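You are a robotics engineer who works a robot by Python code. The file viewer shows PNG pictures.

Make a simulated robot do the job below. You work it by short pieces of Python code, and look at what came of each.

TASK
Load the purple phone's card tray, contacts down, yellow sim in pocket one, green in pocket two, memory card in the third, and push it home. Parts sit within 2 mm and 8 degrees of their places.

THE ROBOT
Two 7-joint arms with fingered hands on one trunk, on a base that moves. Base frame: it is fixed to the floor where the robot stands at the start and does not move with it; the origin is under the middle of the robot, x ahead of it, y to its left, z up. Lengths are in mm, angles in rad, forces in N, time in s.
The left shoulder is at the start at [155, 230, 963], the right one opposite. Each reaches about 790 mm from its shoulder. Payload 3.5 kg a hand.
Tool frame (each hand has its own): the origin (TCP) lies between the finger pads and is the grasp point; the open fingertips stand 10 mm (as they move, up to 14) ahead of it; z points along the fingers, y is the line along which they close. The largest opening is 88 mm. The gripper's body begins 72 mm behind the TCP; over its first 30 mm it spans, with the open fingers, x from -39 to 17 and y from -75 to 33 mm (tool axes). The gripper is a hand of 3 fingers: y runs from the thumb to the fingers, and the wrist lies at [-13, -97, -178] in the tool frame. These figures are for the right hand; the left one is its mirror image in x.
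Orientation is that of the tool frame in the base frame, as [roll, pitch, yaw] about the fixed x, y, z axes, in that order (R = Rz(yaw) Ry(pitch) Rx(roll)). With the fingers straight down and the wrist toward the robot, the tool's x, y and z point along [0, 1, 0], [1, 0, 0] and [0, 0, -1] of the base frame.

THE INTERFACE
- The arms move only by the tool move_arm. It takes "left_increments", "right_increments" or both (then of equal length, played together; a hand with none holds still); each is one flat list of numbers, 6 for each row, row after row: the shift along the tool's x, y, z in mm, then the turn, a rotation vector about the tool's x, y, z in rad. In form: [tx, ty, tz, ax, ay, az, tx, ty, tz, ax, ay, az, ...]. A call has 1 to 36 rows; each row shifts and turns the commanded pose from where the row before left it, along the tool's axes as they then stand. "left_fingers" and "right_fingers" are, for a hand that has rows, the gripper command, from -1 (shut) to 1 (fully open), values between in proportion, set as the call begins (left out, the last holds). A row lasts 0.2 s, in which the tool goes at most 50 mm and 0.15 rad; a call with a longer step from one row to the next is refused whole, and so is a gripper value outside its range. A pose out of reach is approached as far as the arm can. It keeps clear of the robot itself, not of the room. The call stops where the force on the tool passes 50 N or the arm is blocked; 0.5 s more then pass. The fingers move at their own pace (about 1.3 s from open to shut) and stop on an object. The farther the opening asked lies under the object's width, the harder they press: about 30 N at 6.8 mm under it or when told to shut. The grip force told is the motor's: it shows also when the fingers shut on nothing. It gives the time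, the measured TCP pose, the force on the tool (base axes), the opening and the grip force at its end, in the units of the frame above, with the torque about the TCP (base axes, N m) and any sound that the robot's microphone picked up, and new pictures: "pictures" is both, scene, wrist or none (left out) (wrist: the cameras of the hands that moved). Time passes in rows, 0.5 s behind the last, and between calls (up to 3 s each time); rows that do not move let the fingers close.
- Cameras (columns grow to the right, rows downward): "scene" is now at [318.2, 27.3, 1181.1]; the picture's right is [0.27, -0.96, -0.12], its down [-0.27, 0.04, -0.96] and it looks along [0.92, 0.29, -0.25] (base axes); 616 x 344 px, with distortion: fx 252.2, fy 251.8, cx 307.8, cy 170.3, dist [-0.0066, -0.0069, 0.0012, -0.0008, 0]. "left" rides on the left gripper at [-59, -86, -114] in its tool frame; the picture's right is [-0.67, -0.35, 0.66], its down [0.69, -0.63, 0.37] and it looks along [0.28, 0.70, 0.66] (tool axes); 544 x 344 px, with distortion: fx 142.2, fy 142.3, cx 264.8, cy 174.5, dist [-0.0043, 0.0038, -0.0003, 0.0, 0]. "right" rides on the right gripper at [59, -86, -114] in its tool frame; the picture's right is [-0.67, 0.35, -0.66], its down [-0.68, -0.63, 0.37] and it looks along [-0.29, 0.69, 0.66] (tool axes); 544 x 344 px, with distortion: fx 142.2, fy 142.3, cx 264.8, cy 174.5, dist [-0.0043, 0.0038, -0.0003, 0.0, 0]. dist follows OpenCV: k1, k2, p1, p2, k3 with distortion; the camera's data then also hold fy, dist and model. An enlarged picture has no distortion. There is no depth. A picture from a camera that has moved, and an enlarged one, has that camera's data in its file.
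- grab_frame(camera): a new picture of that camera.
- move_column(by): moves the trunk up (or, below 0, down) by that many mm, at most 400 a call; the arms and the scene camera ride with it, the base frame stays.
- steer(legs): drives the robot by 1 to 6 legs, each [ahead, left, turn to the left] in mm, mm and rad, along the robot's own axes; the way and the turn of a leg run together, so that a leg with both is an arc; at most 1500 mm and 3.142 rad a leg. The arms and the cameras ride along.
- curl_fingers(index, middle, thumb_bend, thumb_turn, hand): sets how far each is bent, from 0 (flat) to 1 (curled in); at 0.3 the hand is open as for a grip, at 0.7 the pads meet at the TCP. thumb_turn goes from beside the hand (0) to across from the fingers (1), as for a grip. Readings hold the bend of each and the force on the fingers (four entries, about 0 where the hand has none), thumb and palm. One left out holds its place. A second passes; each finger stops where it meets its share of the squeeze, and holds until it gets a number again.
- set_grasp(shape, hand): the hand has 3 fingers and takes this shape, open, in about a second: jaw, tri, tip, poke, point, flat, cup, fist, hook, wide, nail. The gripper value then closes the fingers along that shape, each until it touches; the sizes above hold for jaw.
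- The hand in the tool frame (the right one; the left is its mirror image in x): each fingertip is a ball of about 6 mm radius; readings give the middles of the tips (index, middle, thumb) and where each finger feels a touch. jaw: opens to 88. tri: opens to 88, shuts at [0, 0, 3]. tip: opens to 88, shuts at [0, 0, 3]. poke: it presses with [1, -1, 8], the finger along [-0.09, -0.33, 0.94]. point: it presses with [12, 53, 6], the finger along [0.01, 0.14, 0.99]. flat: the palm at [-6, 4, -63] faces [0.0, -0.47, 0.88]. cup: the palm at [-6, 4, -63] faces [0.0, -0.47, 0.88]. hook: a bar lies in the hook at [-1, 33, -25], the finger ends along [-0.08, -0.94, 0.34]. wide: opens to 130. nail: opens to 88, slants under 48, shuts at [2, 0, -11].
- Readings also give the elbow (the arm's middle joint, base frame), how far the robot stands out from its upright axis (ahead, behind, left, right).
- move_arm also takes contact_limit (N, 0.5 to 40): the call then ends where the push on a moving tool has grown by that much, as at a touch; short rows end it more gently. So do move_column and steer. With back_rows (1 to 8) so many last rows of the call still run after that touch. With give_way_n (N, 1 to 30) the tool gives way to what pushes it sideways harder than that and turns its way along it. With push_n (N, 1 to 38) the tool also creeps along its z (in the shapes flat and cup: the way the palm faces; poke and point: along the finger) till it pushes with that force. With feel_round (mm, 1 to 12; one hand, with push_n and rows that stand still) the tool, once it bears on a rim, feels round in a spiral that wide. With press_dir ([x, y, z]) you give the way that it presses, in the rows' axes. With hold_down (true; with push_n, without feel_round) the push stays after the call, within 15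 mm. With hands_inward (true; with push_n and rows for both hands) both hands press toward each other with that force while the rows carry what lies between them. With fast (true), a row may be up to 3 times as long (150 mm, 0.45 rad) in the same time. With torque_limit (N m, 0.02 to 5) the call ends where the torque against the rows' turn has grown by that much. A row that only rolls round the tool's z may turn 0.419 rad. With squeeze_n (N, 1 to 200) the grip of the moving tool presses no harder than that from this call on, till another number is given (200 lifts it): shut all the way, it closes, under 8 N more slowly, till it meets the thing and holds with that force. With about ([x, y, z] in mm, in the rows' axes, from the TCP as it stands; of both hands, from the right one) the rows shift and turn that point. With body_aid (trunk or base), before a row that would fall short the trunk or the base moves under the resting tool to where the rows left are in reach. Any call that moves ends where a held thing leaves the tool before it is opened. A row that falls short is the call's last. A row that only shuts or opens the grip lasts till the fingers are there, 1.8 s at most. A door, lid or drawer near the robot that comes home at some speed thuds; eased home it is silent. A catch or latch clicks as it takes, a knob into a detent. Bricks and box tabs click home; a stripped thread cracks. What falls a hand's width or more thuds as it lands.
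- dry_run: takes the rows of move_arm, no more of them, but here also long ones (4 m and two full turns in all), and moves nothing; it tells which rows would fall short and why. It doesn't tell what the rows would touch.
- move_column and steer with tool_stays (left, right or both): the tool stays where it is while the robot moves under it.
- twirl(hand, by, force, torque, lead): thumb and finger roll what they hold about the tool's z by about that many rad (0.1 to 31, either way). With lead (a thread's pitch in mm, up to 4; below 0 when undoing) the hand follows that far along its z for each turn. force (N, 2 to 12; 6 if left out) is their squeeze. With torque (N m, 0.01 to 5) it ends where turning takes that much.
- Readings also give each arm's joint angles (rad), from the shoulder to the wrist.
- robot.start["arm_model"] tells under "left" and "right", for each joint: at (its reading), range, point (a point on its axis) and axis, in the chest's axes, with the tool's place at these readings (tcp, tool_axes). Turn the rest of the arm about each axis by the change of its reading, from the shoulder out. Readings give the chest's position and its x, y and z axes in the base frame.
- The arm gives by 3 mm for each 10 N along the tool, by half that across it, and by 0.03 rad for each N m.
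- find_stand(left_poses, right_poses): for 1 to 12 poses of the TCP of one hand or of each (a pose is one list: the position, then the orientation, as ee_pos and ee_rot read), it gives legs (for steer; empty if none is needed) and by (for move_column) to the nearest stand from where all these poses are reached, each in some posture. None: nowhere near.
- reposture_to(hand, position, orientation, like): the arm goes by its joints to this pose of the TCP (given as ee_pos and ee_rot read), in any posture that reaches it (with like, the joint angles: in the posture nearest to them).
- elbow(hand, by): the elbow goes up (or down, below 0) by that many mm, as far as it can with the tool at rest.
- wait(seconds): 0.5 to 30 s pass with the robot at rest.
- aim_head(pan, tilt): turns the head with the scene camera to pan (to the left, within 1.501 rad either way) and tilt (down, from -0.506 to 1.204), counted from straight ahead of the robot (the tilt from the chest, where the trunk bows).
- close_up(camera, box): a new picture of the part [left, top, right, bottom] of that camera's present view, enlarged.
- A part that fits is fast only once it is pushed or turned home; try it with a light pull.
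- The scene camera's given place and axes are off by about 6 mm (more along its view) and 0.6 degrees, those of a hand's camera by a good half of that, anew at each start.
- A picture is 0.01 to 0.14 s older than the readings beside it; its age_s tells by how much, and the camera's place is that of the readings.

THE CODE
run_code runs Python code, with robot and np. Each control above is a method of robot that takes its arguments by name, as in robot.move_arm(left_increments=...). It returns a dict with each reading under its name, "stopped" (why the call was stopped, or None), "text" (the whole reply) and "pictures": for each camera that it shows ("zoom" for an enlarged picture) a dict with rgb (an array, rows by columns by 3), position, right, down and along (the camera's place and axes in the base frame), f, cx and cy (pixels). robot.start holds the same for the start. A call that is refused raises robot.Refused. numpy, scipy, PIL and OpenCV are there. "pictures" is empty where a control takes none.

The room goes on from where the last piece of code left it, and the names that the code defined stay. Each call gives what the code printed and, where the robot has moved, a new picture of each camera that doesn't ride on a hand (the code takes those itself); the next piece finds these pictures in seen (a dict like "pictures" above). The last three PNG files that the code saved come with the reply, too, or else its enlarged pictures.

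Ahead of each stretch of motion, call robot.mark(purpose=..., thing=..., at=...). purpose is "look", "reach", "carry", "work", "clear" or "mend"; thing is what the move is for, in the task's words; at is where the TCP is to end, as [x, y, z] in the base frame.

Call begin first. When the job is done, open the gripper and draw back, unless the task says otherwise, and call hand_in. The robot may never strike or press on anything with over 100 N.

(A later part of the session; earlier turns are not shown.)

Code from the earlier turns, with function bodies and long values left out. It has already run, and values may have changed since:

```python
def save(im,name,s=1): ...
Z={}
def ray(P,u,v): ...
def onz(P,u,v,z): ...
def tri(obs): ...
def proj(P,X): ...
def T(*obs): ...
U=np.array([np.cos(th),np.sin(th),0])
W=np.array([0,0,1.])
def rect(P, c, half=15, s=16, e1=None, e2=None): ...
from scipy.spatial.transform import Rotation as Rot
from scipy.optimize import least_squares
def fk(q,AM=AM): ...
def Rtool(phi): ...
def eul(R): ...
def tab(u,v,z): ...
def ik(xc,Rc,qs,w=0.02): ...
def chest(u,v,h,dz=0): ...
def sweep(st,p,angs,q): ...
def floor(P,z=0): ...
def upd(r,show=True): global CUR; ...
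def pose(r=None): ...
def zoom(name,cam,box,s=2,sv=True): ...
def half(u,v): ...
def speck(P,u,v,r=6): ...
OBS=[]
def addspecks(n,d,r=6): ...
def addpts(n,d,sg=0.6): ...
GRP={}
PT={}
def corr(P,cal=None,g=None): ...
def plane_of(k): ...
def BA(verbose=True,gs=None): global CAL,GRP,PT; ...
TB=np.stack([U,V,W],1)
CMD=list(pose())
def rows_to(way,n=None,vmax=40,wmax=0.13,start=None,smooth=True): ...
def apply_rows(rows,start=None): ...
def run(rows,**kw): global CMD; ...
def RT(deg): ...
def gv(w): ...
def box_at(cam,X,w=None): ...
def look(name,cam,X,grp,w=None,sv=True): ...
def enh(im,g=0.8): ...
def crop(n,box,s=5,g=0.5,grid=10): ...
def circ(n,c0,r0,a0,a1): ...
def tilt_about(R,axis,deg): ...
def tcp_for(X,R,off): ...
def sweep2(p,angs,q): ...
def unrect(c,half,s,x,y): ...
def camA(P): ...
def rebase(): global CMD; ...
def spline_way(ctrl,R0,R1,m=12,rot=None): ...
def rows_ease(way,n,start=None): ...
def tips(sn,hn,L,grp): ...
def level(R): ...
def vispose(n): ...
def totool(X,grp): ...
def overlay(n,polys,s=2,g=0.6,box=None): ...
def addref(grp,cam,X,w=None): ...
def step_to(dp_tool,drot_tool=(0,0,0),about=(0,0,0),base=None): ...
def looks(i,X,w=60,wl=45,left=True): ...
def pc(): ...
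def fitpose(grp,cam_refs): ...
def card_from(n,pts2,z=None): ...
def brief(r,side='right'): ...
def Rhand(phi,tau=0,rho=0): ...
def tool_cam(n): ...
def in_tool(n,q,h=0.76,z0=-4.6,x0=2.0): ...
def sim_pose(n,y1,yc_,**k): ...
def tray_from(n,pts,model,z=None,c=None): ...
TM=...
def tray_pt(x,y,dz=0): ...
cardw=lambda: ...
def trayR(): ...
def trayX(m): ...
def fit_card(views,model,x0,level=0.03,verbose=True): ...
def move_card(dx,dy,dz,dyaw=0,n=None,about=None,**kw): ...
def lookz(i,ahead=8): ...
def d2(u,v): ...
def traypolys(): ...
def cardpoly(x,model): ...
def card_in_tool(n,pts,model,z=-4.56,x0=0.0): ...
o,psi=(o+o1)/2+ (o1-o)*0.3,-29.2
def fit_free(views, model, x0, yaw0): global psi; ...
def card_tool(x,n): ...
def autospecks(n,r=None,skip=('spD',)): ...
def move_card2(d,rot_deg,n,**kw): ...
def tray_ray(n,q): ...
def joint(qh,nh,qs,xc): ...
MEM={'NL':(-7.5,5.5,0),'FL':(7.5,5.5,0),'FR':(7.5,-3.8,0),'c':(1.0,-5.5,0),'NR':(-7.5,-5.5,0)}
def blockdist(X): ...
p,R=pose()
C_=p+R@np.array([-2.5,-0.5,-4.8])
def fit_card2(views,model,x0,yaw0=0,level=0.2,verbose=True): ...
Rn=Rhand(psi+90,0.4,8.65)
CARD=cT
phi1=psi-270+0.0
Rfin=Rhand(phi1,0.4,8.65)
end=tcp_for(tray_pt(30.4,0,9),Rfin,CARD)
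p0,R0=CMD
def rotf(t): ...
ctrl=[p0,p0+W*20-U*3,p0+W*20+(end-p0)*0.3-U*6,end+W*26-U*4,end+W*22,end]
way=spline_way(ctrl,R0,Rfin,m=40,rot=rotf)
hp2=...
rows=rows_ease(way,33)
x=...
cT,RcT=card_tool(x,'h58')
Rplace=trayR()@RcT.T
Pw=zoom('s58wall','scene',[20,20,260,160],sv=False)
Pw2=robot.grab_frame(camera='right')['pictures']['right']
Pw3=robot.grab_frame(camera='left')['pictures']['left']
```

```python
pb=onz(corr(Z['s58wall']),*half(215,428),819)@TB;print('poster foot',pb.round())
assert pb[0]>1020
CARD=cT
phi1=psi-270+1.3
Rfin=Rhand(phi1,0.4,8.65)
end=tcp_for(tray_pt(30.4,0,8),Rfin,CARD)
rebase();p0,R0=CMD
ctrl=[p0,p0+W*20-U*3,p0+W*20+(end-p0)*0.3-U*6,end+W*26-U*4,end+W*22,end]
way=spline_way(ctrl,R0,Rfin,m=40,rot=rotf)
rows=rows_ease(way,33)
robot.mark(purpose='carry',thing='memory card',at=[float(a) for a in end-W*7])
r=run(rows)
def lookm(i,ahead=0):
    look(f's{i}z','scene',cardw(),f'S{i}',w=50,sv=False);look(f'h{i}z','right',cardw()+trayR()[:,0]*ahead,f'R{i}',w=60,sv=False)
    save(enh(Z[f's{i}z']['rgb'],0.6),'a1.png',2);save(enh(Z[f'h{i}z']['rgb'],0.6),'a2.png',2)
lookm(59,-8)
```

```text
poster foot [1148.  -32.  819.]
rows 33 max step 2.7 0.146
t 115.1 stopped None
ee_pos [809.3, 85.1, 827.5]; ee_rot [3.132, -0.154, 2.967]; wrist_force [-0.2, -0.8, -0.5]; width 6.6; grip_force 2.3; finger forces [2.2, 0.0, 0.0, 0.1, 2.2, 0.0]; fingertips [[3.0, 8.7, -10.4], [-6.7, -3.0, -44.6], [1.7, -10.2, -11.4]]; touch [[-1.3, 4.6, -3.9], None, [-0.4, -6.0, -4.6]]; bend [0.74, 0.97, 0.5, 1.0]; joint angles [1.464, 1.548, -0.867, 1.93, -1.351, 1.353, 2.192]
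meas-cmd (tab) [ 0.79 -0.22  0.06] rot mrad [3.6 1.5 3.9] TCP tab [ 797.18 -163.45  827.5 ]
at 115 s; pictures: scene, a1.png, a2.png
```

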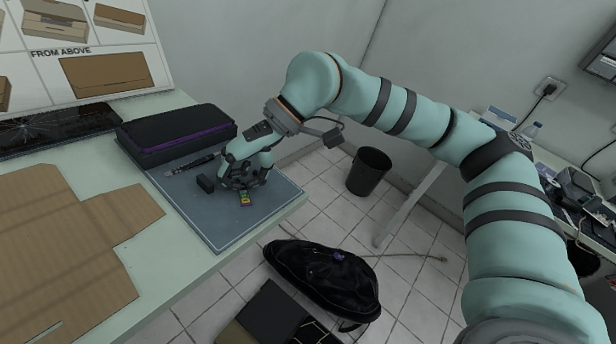

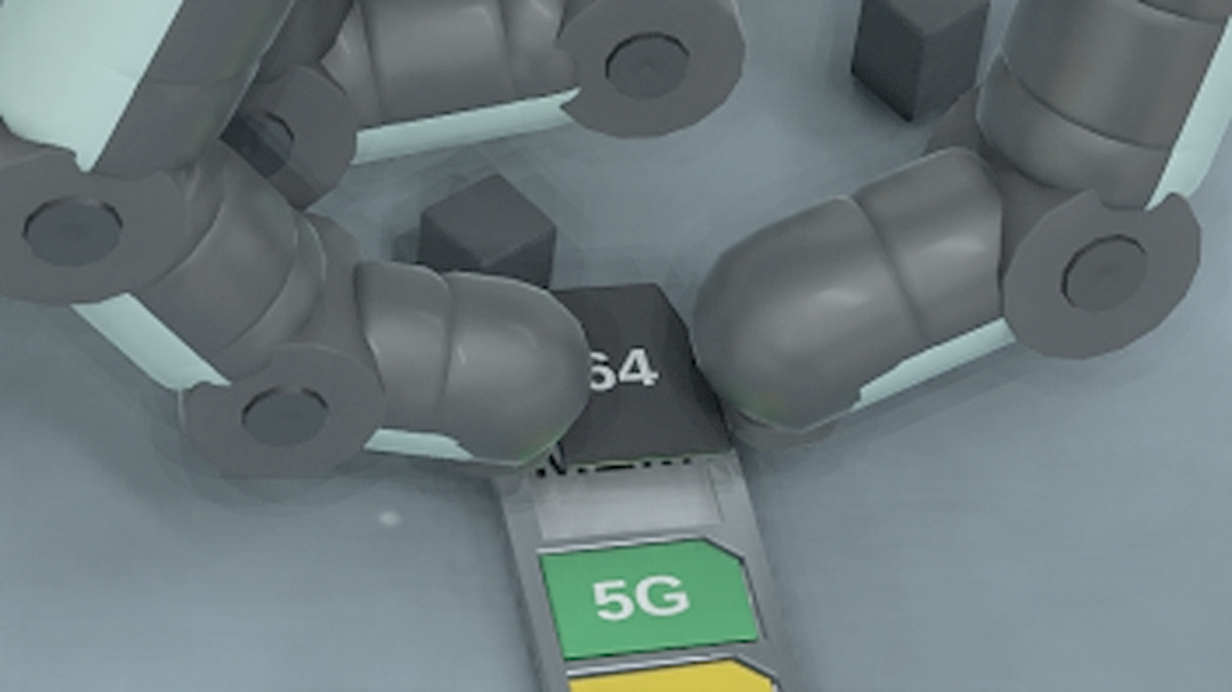

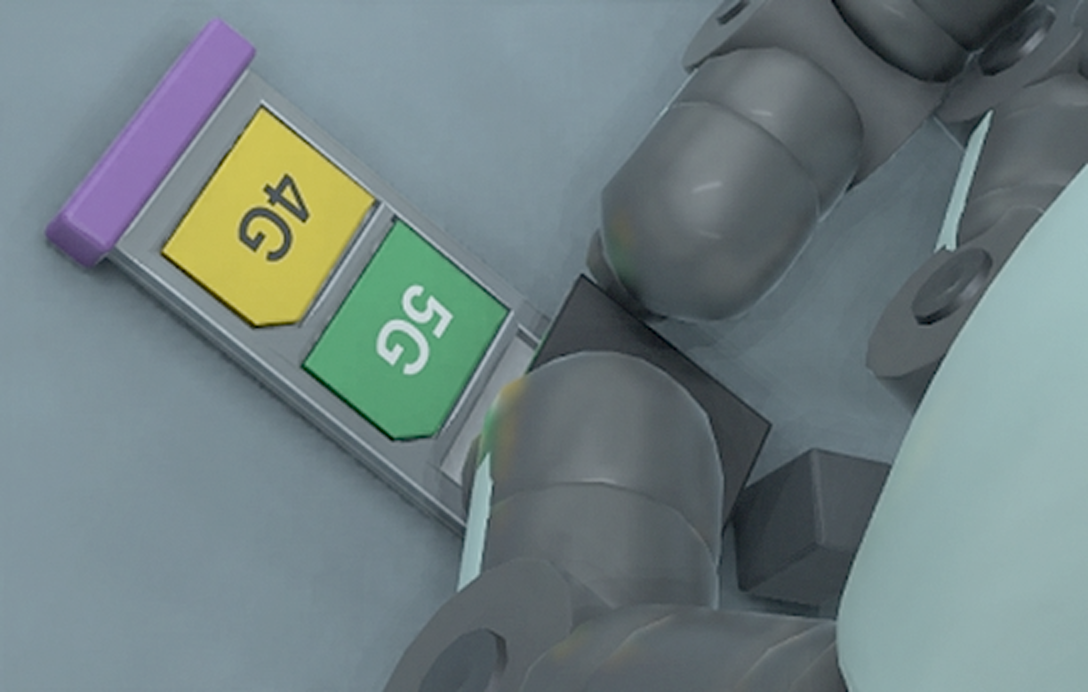

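```python
look('s59t','scene',tray_pt(20,0,2),'S59',w=50,sv=False)
save(crop('s59t',(215,20,425,200),5,0.55),'a.png');save(crop('s59t',(215,150,425,330),5,0.55),'b.png');save(crop('h59z',(200,120,400,290),6,0.55),'c.png')
```

```text
at 115 s; pictures: a.png, b.png, c.png
```

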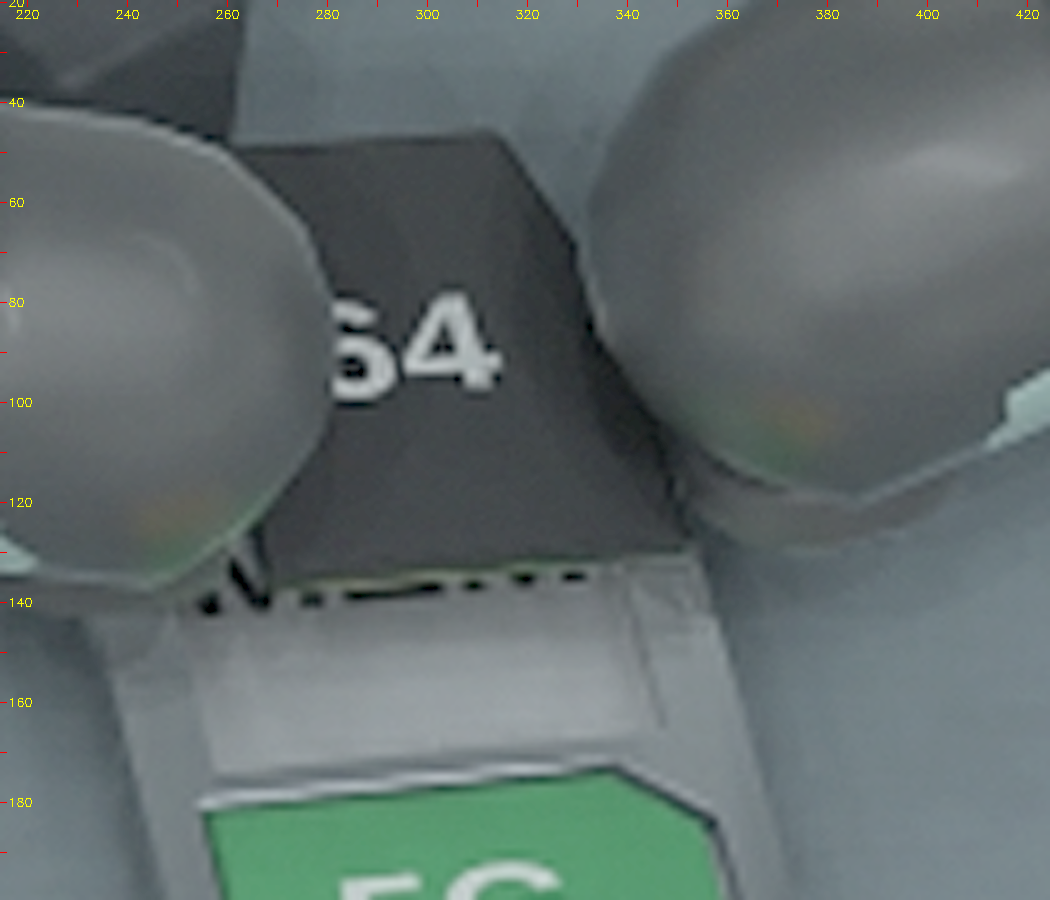

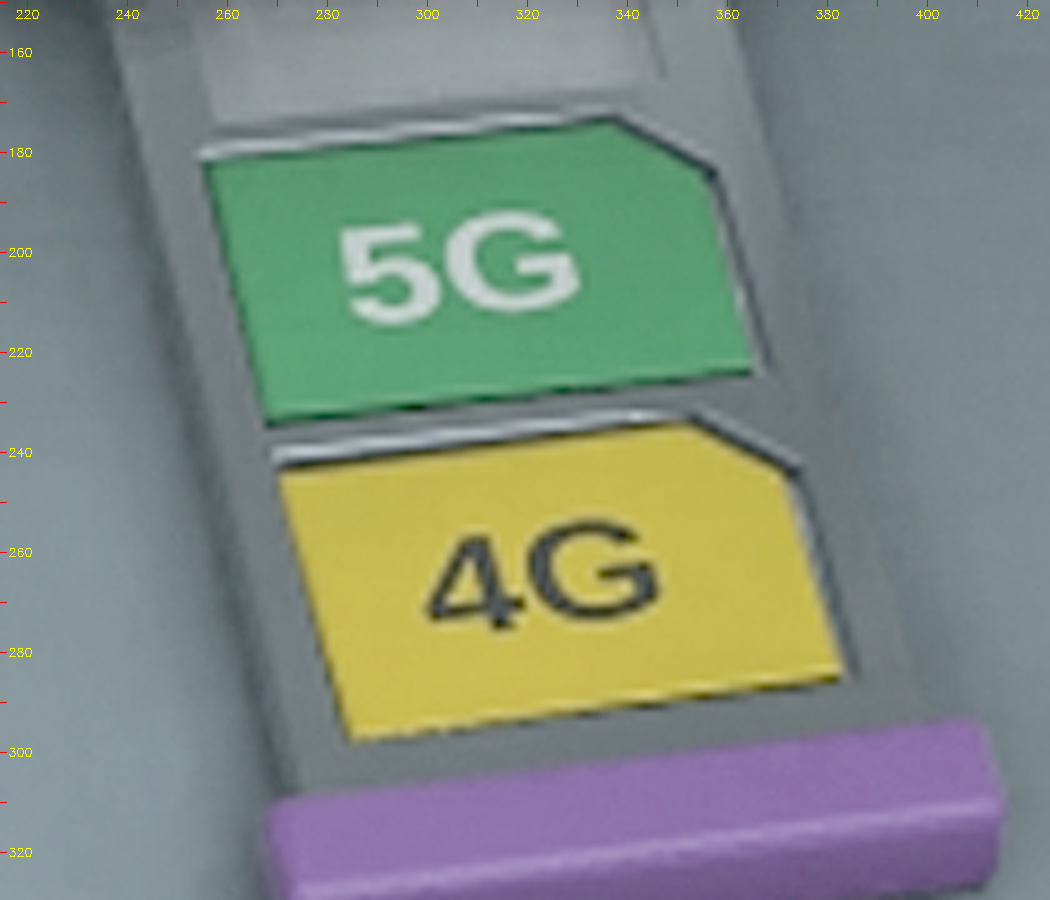

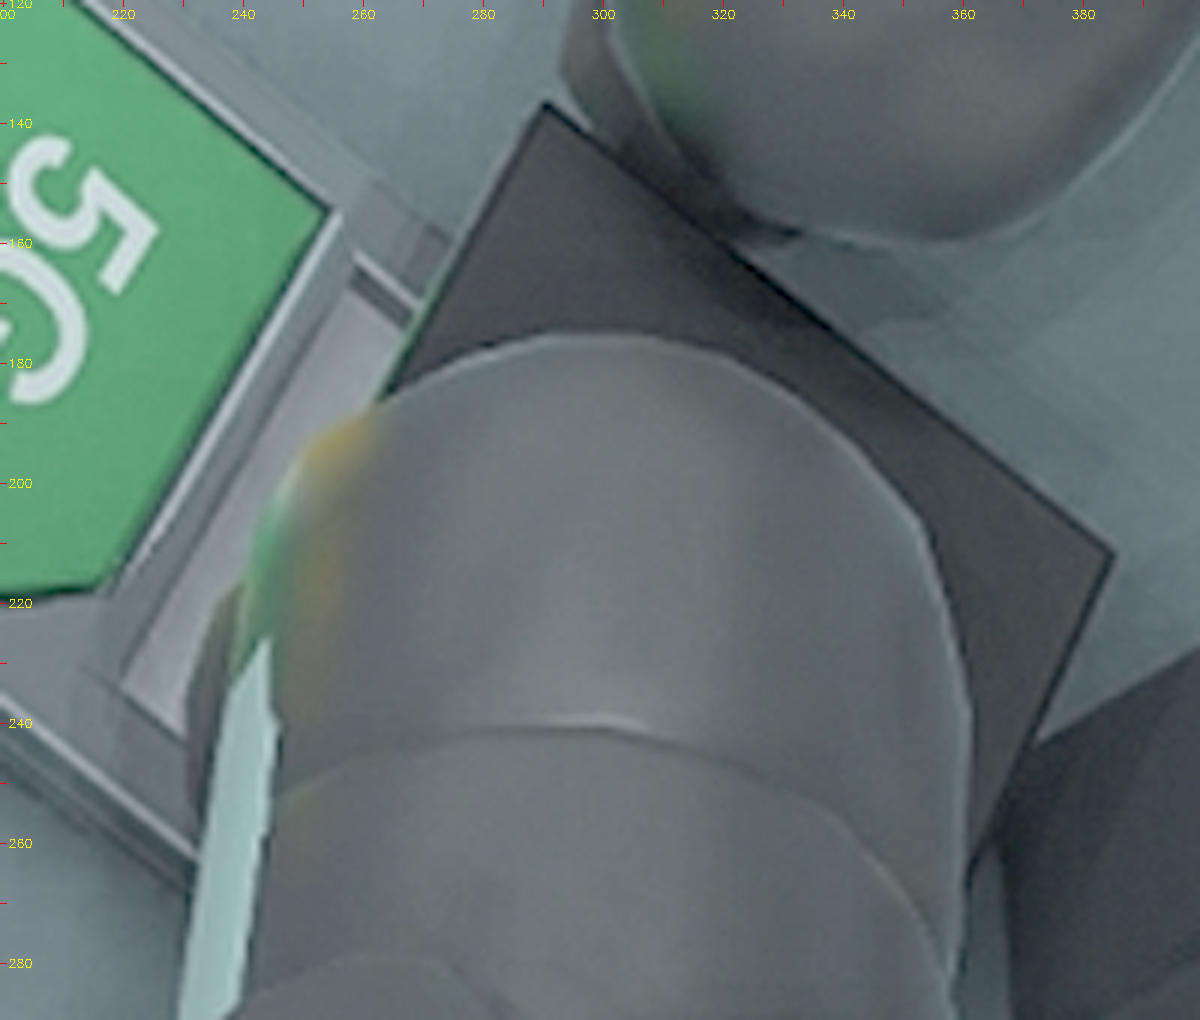

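```python
autospecks('s59t');autospecks('s59z');addref('S59','scene',PT['spF'],w=50)
pts=[d2(284,298.5),d2(386.5,285),d2(268.7,240),d2(267.3,235),d2(369,223.5),d2(254,178.5),d2(257.5,174),d2(348,165.5)];ks=['b1NL','b1NR','b1FL','b2NL','b2NR','b2FL','MNL','MNR']
print(o,psi,tray_from('s59t',pts,[TM[k] for k in ks]))
x=fit_card2({'s59t':(dict(zip(ks,pts)),{'FR':d2(313.5,45.3),'NL':d2(268,134),'NR':d2(352.5,127),('FL','FR'):d2(265,48.8),('FR','c'):d2(329,67)}),
'h59z':({'b1NL':(262,101),'b1NR':(161,255),'b2NL':(394,214),'b2NR':(303,367),'b2FL':d2(256.5,154),'MNL':d2(258.5,162),'MNR':d2(219,233)},{'NL':d2(290.5,136),'FL':d2(385.3,212),('NL','NR'):d2(265.5,183),('FL','FR'):d2(361,265)})},MEM,[30.4,0,8])
for k,q in MEM.items(): print(k,(x[:3]+Rot.from_rotvec(x[3:6]).as_matrix()@np.array(q,float)).round(2))
print(card_tool(x,'h59z')[0])
save(overlay('s59t',traypolys()+[cardpoly(x,MEM)],4,box=(215,20,425,320)),'a.png');save(overlay('h59z',traypolys()+[cardpoly(x,MEM)],3,box=(20,5,420,300)),'b.png')
```

```text
s59t []
s59z []
ref237 [('spF', 0.7, 1.7)]
[ 772.71612857 -150.44886008] -29.2 (array([ 772.54456853, -150.42364996]), np.float64(-28.964029022452948), array([[-0.12, -0.04],
       [ 0.13,  0.01],
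       [-0.02, -0.01],
       [ 0.03, -0.01],
       [ 0.11,  0.06],
       [ 0.01, -0.13],
       [-0.04, -0.01],
       [-0.1 ,  0.13]]))
card in tray [29.64  0.12  7.92] deg [3.1 0.1 1.6] sd [0.06 0.05 0.08] [0.5 0.3 0.2]
{('s59t', 'b1NL'): [-2.2, -1.3], ('s59t', 'b1NR'): [0.7, 1.2], ('s59t', 'b1FL'): [-0.3, -0.2], ('s59t', 'b2NL'): [0.2, 0.3], ('s59t', 'b2NR'): [1.6, 1.0], ('s59t', 'b2FL'): [-0.9, 1.2], ('s59t', 'MNL'): [0.0, -0.0], ('s59t', 'MNR'): [0.8, -1.3], ('s59t', 'card', 'FR'): [0.6, 0.2], ('s59t', 'card', 'NL'): [-1.1, -0.3], ('s59t', 'card', 'NR'): [0.7, 0.2], ('s59t', 'card', ('FL', 'FR')): [0.4], ('s59t', 'card', ('FR', 'c')): [-0.2], ('h59z', 'b1NL'): [2.4, 3.7], ('h59z', 'b1NR'): [-3.6, -3.1], ('h59z', 'b2NL'): [1.8, -1.2], ('h59z', 'b2NR'): [-4.8, -2.2], ('h59z', 'b2FL'): [0.8, 1.8], ('h59z', 'MNL'): [2.4, 1.2], ('h59z', 'MNR'): [1.7, 0.1], ('h59z', 'card', 'NL'): [0.4, 0.9], ('h59z', 'card', 'FL'): [-0.8, -1.2], ('h59z', 'card', ('NL', 'NR')): [0.4], ('h59z', 'card', ('FL', 'FR')): [-0.0]}
NL [21.99  5.4   8.22]
FL [36.98  5.81  8.22]
FR [37.24 -3.47  7.71]
c [30.79 -5.35  7.62]
NR [22.29 -5.58  7.62]
[-2.95939773  0.52641358 -3.30343798]
at 115 s; pictures: a.png, b.png
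```

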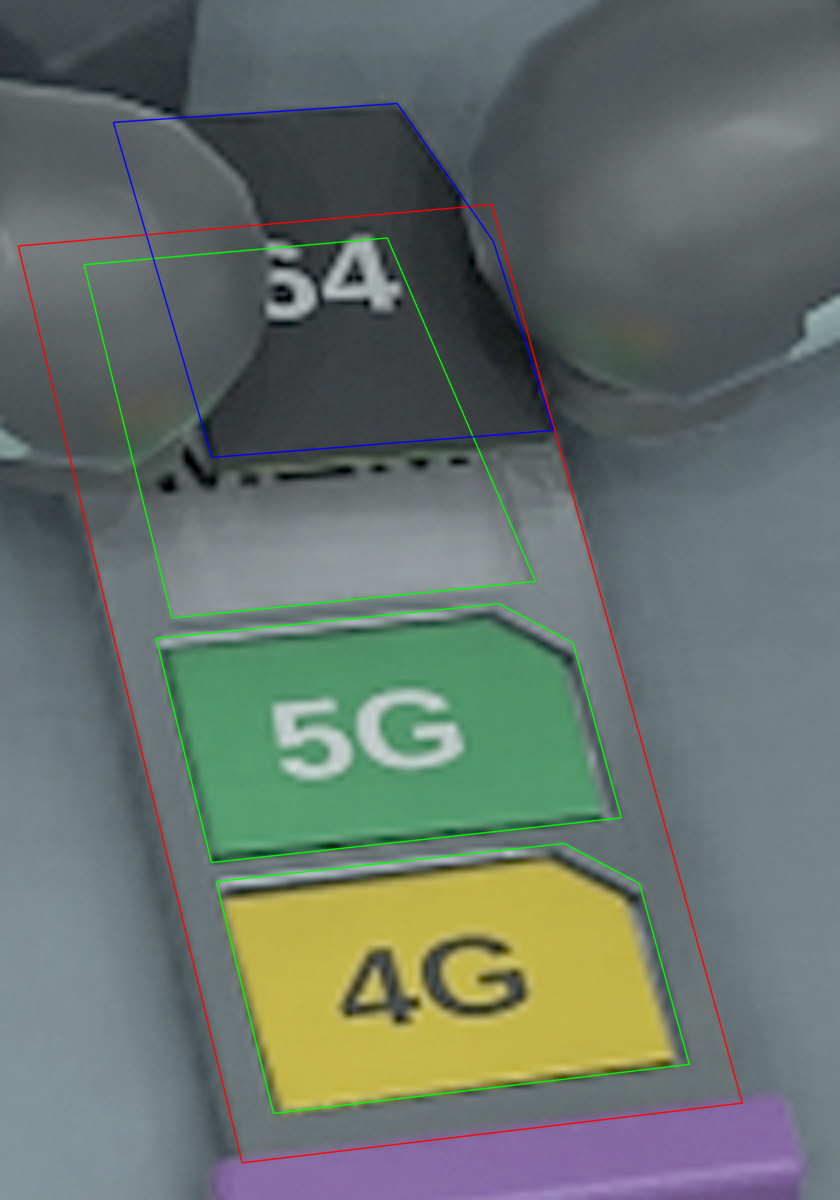

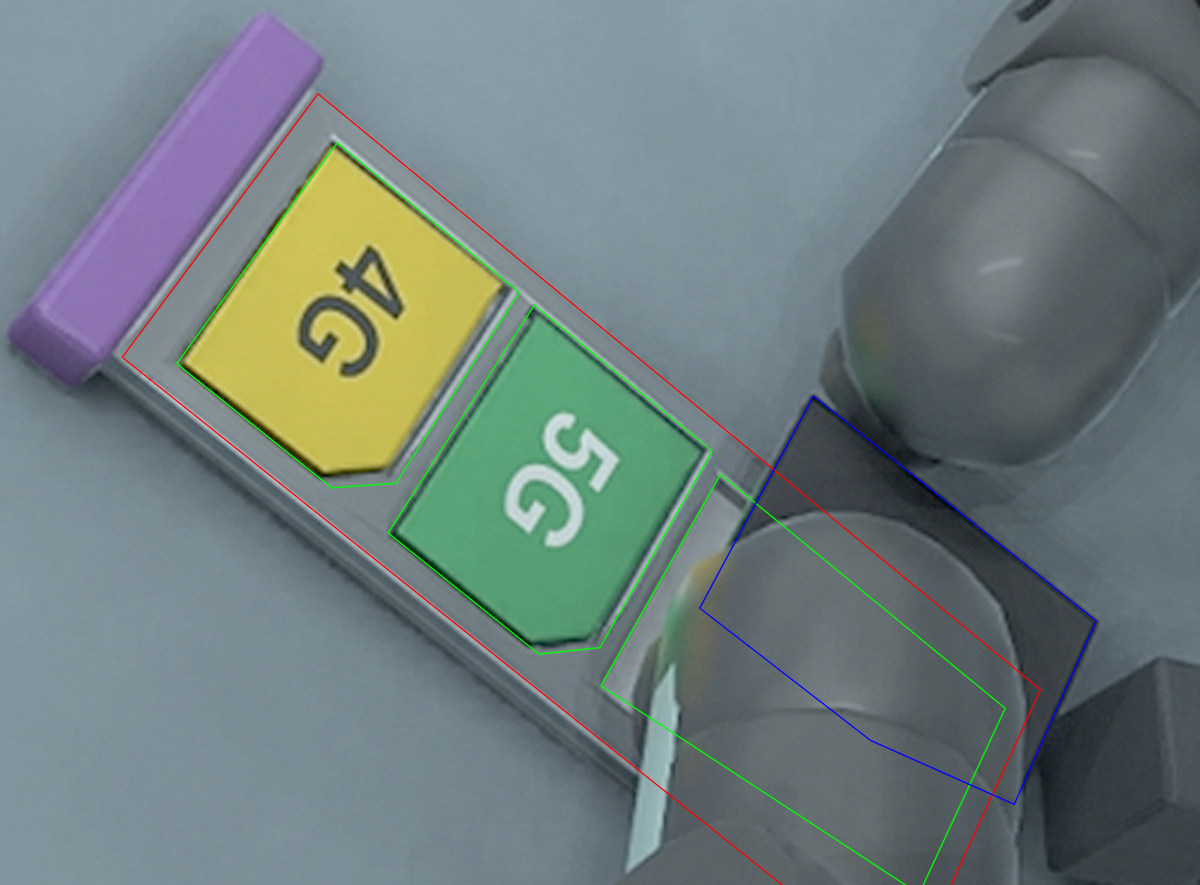

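```python
CARD=np.array([-2.85,-0.2,-4.5])
r=move_card2([0.75,-0.1,-5.9],[-1.0,0,-1.4],5)
def lookm(i):
    look(f's{i}t','scene',tray_pt(20,0,2),f'S{i}',w=50,sv=False);look(f'h{i}z','right',tray_pt(23,0,0),f'R{i}',w=60,sv=False)
    save(crop(f's{i}t',(215,40,425,310),4,0.55),'a.png');save(crop(f'h{i}z',(190,110,400,290),6,0.55),'b.png');save(enh(Z[f'h{i}z']['rgb'],0.6),'c.png',2)
lookm(60)
```

```text
rows 5 max step 1.7 0.009
t 116.3 stopped None
ee_pos [809.7, 85.2, 821.2]; ee_rot [-3.133, -0.157, 2.938]; wrist_force [-0.3, 1.1, -0.1]; width 6.6; grip_force 3.3; finger forces [2.2, 0.0, 0.1, 0.0, 2.2, 0.1]; fingertips [[3.0, 8.7, -10.4], [-6.7, -3.0, -44.6], [1.7, -10.2, -11.4]]; touch [[-0.8, 4.6, -5.6], None, [-1.1, -5.9, -4.7]]; bend [0.74, 0.97, 0.5, 1.0]; joint angles [1.464, 1.545, -0.878, 1.937, -1.379, 1.342, 2.236]
meas-cmd (tab) [-0.11  0.37 -0.39] rot mrad [ 1.3  2.4 -2.1] TCP tab [ 797.59 -163.48  821.2 ]
at 116 s; pictures: scene, a.png, b.png, c.png
```

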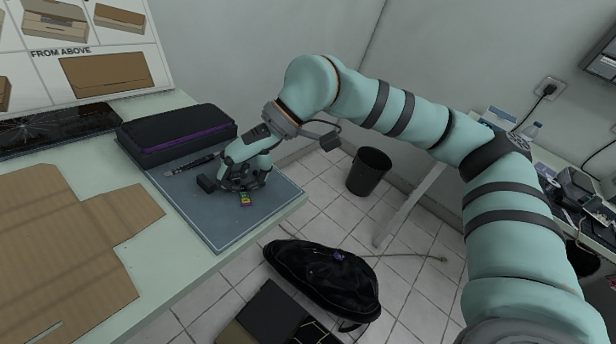

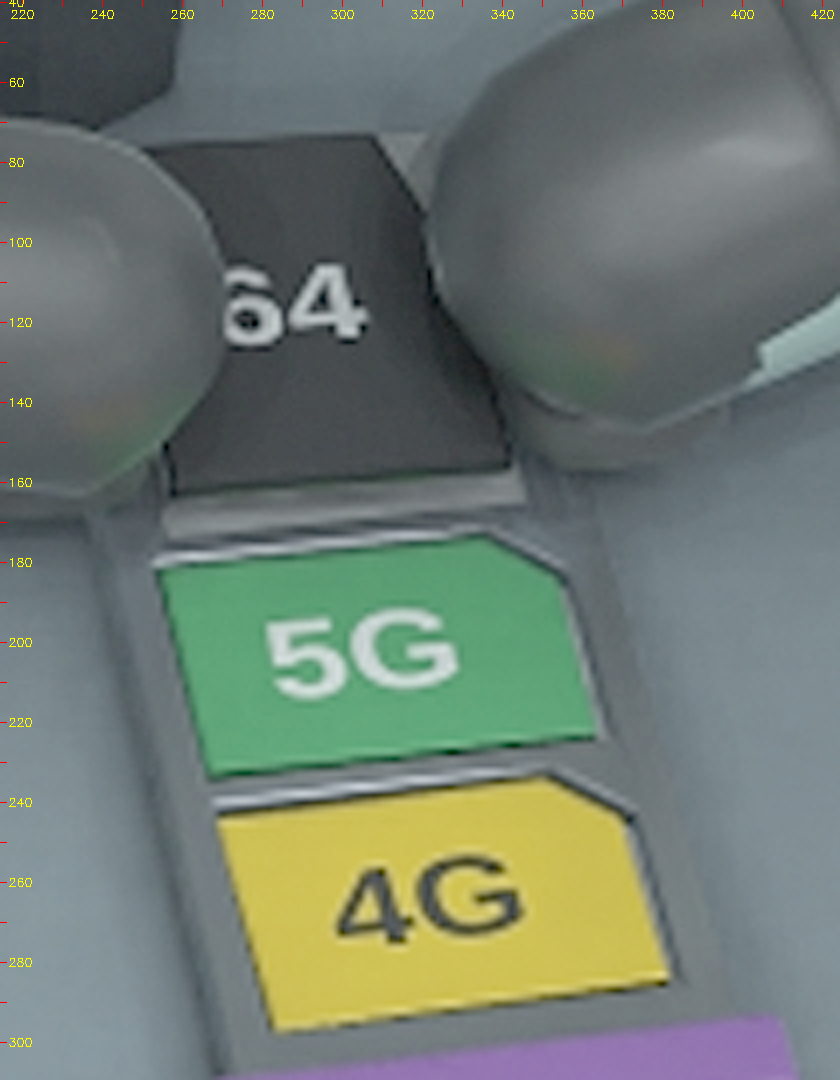

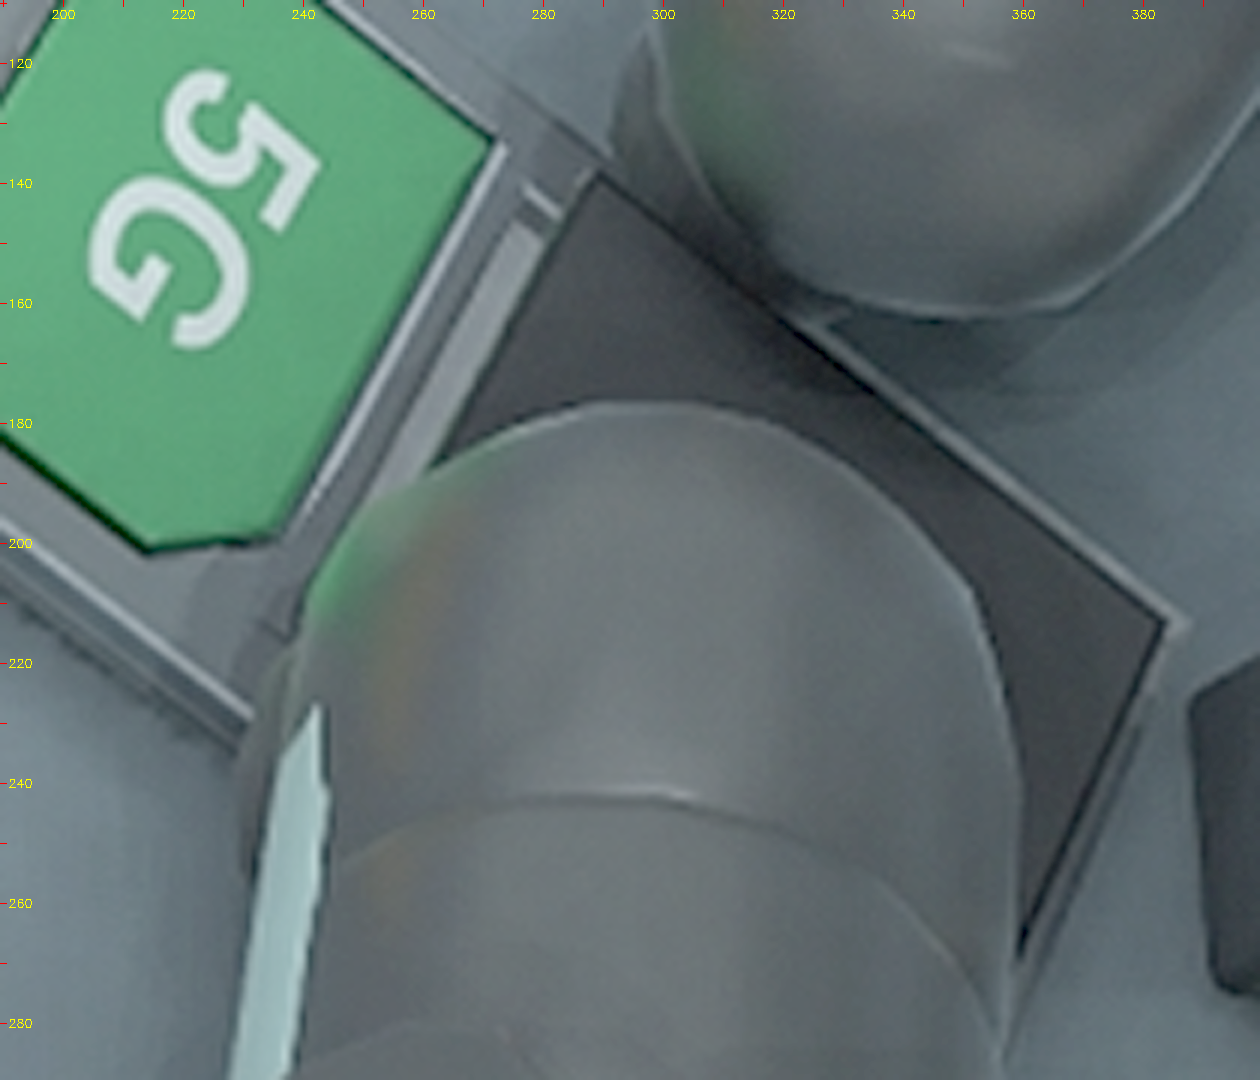

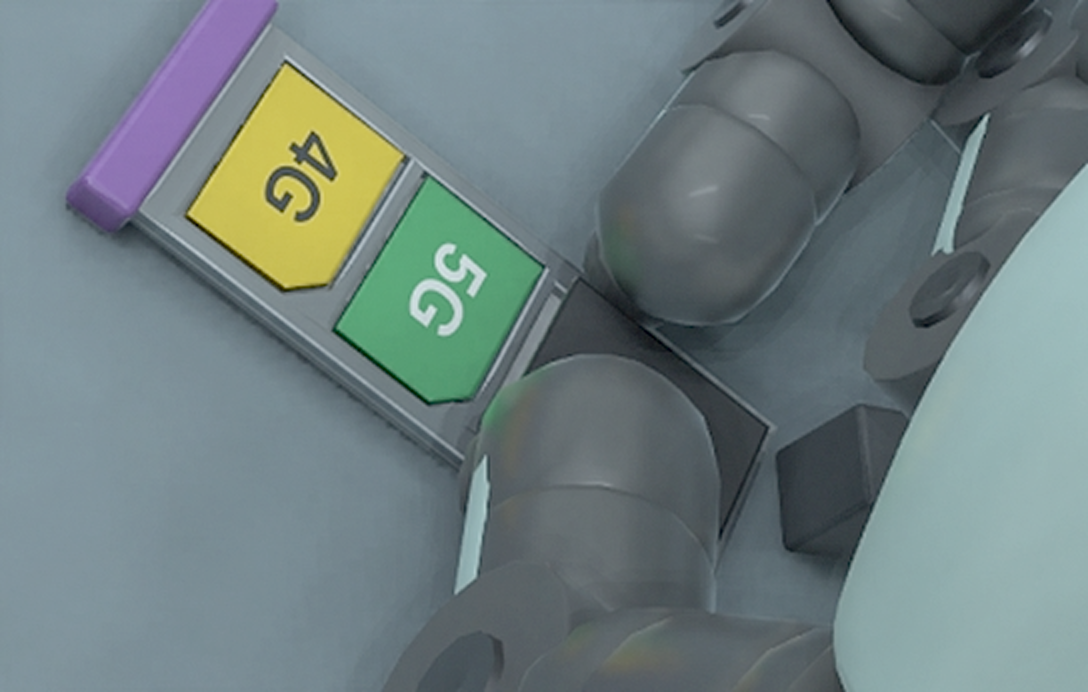

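```python
o,psi=np.array([772.6,-150.43]),-29.05
pts=[d2(282.5,298),d2(385,284.5),d2(267.3,239.5),d2(266,234.5),d2(367.5,223),d2(252.5,178),d2(256,173.5),d2(346,165)]
x=fit_card2({'s60t':(dict(zip(ks,pts)),{'FR':d2(307.7,72.7),'NL':d2(257.5,160.5),'NR':d2(342,153.7),('FL','FR'):d2(255,76),('FR','c'):d2(320,92)}),
'h60z':({'b1NL':(285,56),'b1NR':(185,218),'b2NL':(424,172),'b2NR':(333,330),'b2FL':d2(274.5,133.5),'MNL':d2(276.7,140.5),'FL':d2(388,213.3)},{'NL':d2(289,138),'FL':d2(383.5,213),('NL','NR'):d2(263.5,184),('FL','FR'):d2(360,267)})},MEM,[30.4,0,2])
for k,q in MEM.items(): print(k,(x[:3]+Rot.from_rotvec(x[3:6]).as_matrix()@np.array(q,float)).round(2))
print(card_tool(x,'h60z')[0])
```

```text
card in tray [30.5   0.25  1.81] deg [ 1.7  0.1 -0.2] sd [0.06 0.05 0.08] [0.6 0.3 0.2]
{('s60t', 'b1NL'): [-1.9, -1.4], ('s60t', 'b1NR'): [0.9, 1.0], ('s60t', 'b1FL'): [-0.4, -0.2], ('s60t', 'b2NL'): [-0.2, 0.3], ('s60t', 'b2NR'): [1.6, 0.8], ('s60t', 'b2FL'): [-1.1, 1.2], ('s60t', 'MNL'): [-0.2, 0.0], ('s60t', 'MNR'): [1.4, -1.4], ('s60t', 'card', 'FR'): [-0.7, -0.7], ('s60t', 'card', 'NL'): [-0.6, 0.3], ('s60t', 'card', 'NR'): [1.2, 0.8], ('s60t', 'card', ('FL', 'FR')): [0.5], ('s60t', 'card', ('FR', 'c')): [0.2], ('h60z', 'b1NL'): [2.7, 4.3], ('h60z', 'b1NR'): [-3.5, -1.8], ('h60z', 'b2NL'): [1.7, -2.7], ('h60z', 'b2NR'): [-3.3, -0.2], ('h60z', 'b2FL'): [0.3, -0.1], ('h60z', 'MNL'): [2.0, 1.7], ('h60z', 'FL'): [0.9, -1.2], ('h60z', 'card', 'NL'): [0.1, -0.4], ('h60z', 'card', 'FL'): [-0.2, 0.3], ('h60z', 'card', ('NL', 'NR')): [1.2], ('h60z', 'card', ('FL', 'FR')): [-1.2]}
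NL [23.03  5.78  1.98]
FL [38.03  5.72  1.96]
FR [37.99 -3.58  1.69]
c [31.48 -5.25  1.65]
NR [22.98 -5.22  1.66]
[-2.79663662  0.30126954 -3.58191763]
at 116 s; pictures: none, as the robot has not moved
```

```python
r=move_card2([0,-0.15,-0.8],[0,0,0],2)
lookm(61)
```

```text
t 117.0 stopped None
ee_pos [809.2, 84.9, 820.8]; ee_rot [-3.133, -0.157, 2.938]; wrist_force [1.0, 0.1, 0.4]; width 6.6; grip_force 2.7; finger forces [2.2, 0.0, 0.0, 0.0, 2.3, 0.0]; fingertips [[3.0, 8.7, -10.4], [-6.7, -3.0, -44.6], [1.7, -10.2, -11.4]]; touch [[-1.4, 4.9, -5.2], None, [-1.2, -6.1, -4.6]]; bend [0.74, 0.97, 0.5, 1.0]; joint angles [1.461, 1.546, -0.878, 1.939, -1.377, 1.34, 2.234]
meas-cmd (tab) [-0.48 -0.01  0.4 ] rot mrad [-0.  0. -0.] TCP tab [ 797.02 -163.61  820.8 ]
at 117 s; pictures: scene, a.png, b.png, c.png
```

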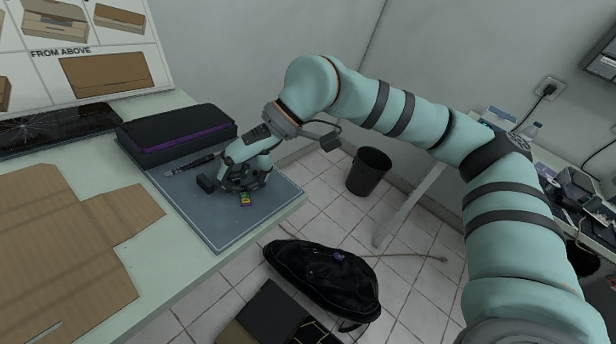

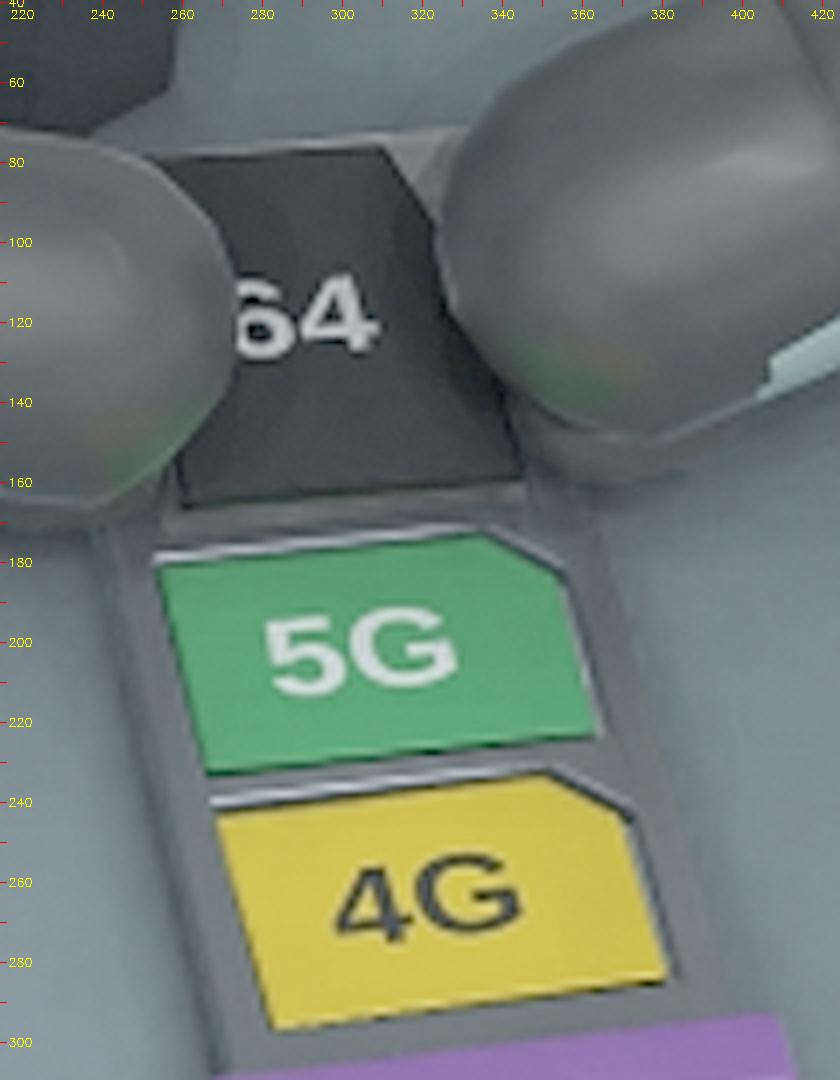

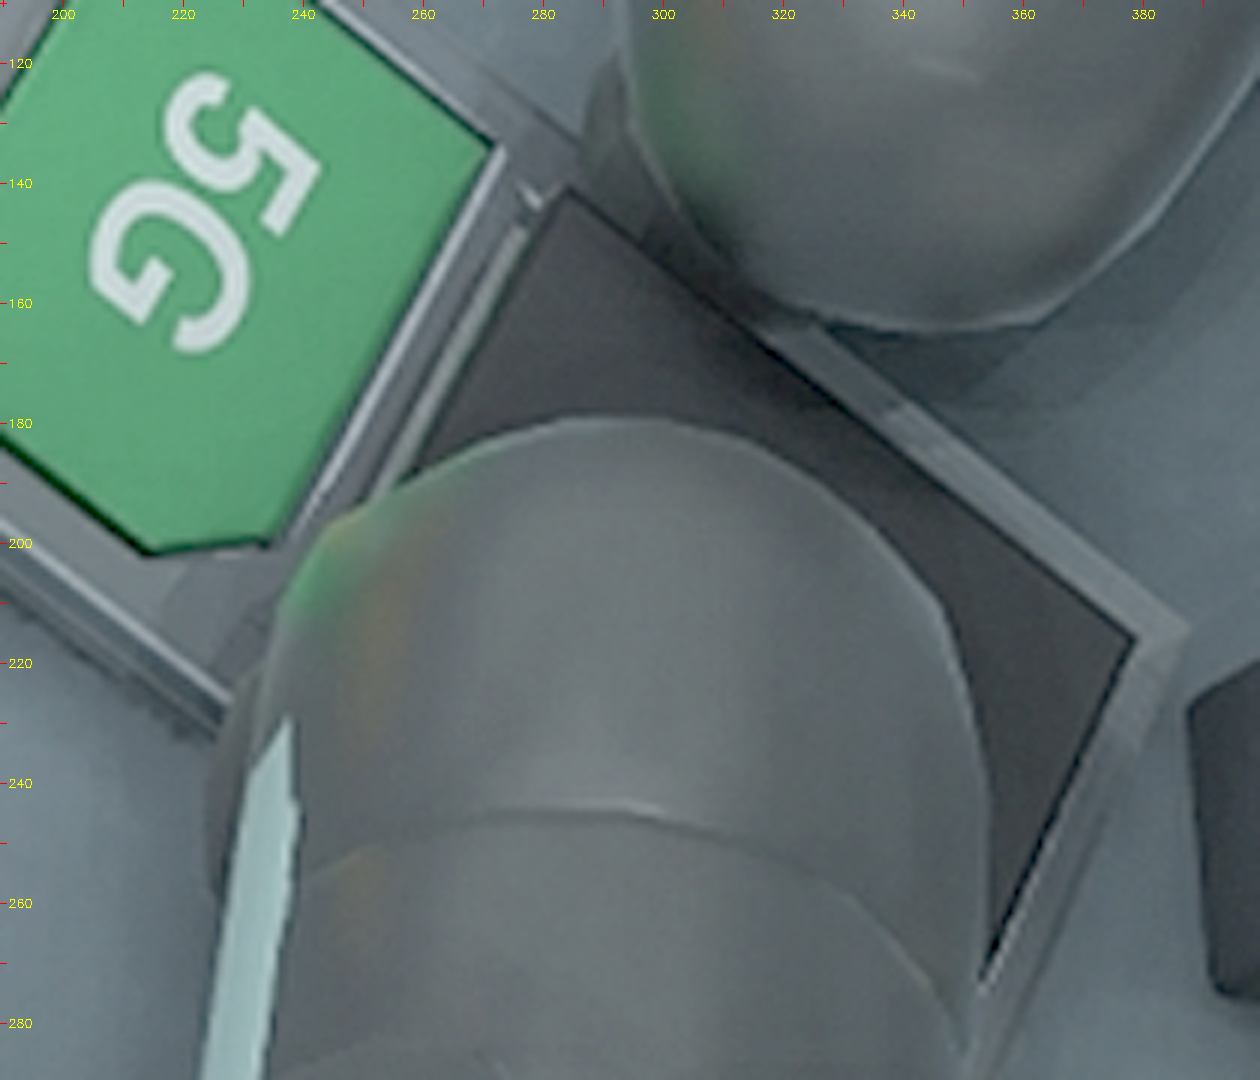

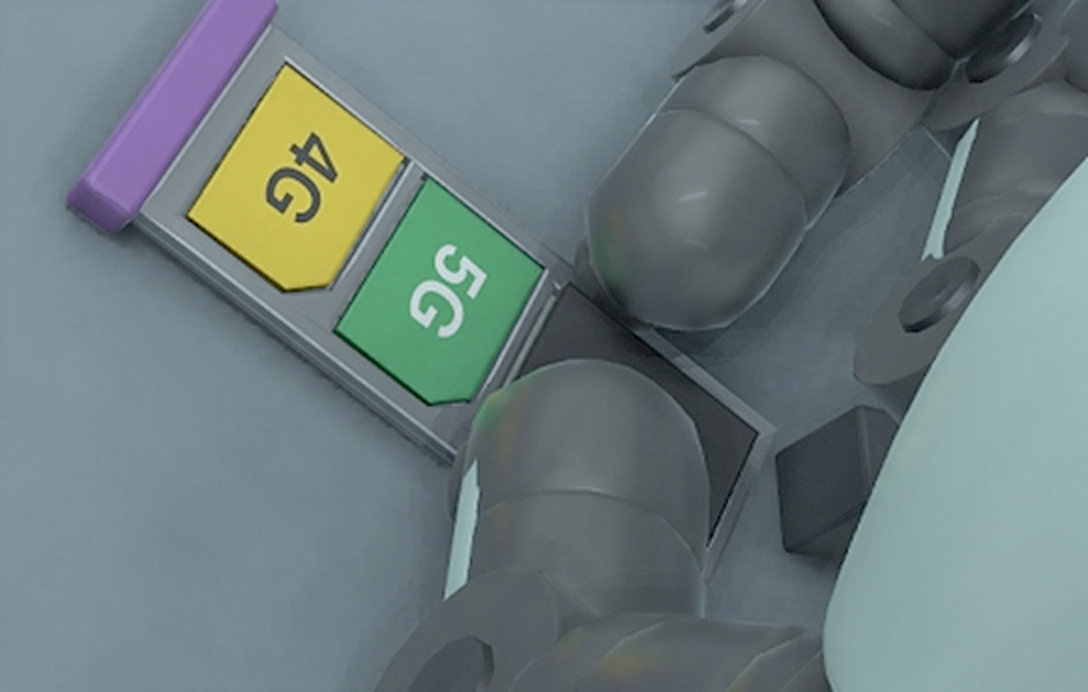

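```python
pts=[d2(282.2,297.5),d2(384.7,284),d2(267,239),d2(265.7,234),d2(367.2,222.5),d2(252.2,177.5),d2(255.7,173),d2(345.7,164.5)]
x=fit_card2({'s61t':(dict(zip(ks,pts)),{'FR':d2(310.5,75.7),'NL':d2(260,163.7),'NR':d2(345,157),('FL','FR'):d2(257,79),('FR','c'):d2(323,95.5)}),
'h61z':({'b1NL':(285,57),'b1NR':(185,219),'b2NL':(424,173),'b2NR':(333,331),'b2FL':d2(274.3,134),'MNL':d2(276.3,141),'FL':d2(387.7,214)},{'NL':d2(284.3,140.3),'FL':d2(379,215.7),('NL','NR'):d2(258.7,186.5),('FL','FR'):d2(353.7,271)})},MEM,[30.4,0,2],verbose=False)
cs={k:(x[:3]+Rot.from_rotvec(x[3:6]).as_matrix()@np.array(q,float)).round(2) for k,q in MEM.items()};print(cs)
if abs(x[0]-30.45)<0.33 and abs(x[1])<0.3:
    p,R=pose();rebase()
    robot.mark(purpose='clear',thing='memory card',at=[float(a) for a in p])
    r=run([0.]*12,right_fingers=gv(9.5))
    lookm(62)
```

```text
card in tray [30.19 -0.12  1.42] deg [ 1.9  0.1 -0.4] sd [0.06 0.05 0.08] [0.5 0.3 0.2]
{'NL': array([22.73,  5.42,  1.62]), 'FL': array([37.73,  5.33,  1.6 ]), 'FR': array([37.67, -3.97,  1.28]), 'c': array([31.15, -5.63,  1.23]), 'NR': array([22.66, -5.57,  1.24])}
t 117.9 stopped None
ee_pos [809.2, 84.8, 820.8]; ee_rot [-3.133, -0.157, 2.938]; wrist_force [0.6, -0.2, 0.5]; mean force [0.01, 0.31, 0.08]; width 8.6; grip_force 0.0; finger forces [0.0, 0.1, 0.0, 0.1, 0.0, 0.0]; fingertips [[2.8, 11.2, -10.0], [-6.8, -3.3, -42.6], [1.9, -12.2, -11.5]]; bend [0.73, 0.95, 0.5, 1.0]; joint angles [1.461, 1.546, -0.878, 1.939, -1.377, 1.34, 2.234]
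meas-cmd (tab) [-0.03 -0.1   0.  ] rot mrad [0. 0. 0.] TCP tab [ 796.99 -163.71  820.8 ]
at 118 s; pictures: scene, a.png, b.png, c.png
```

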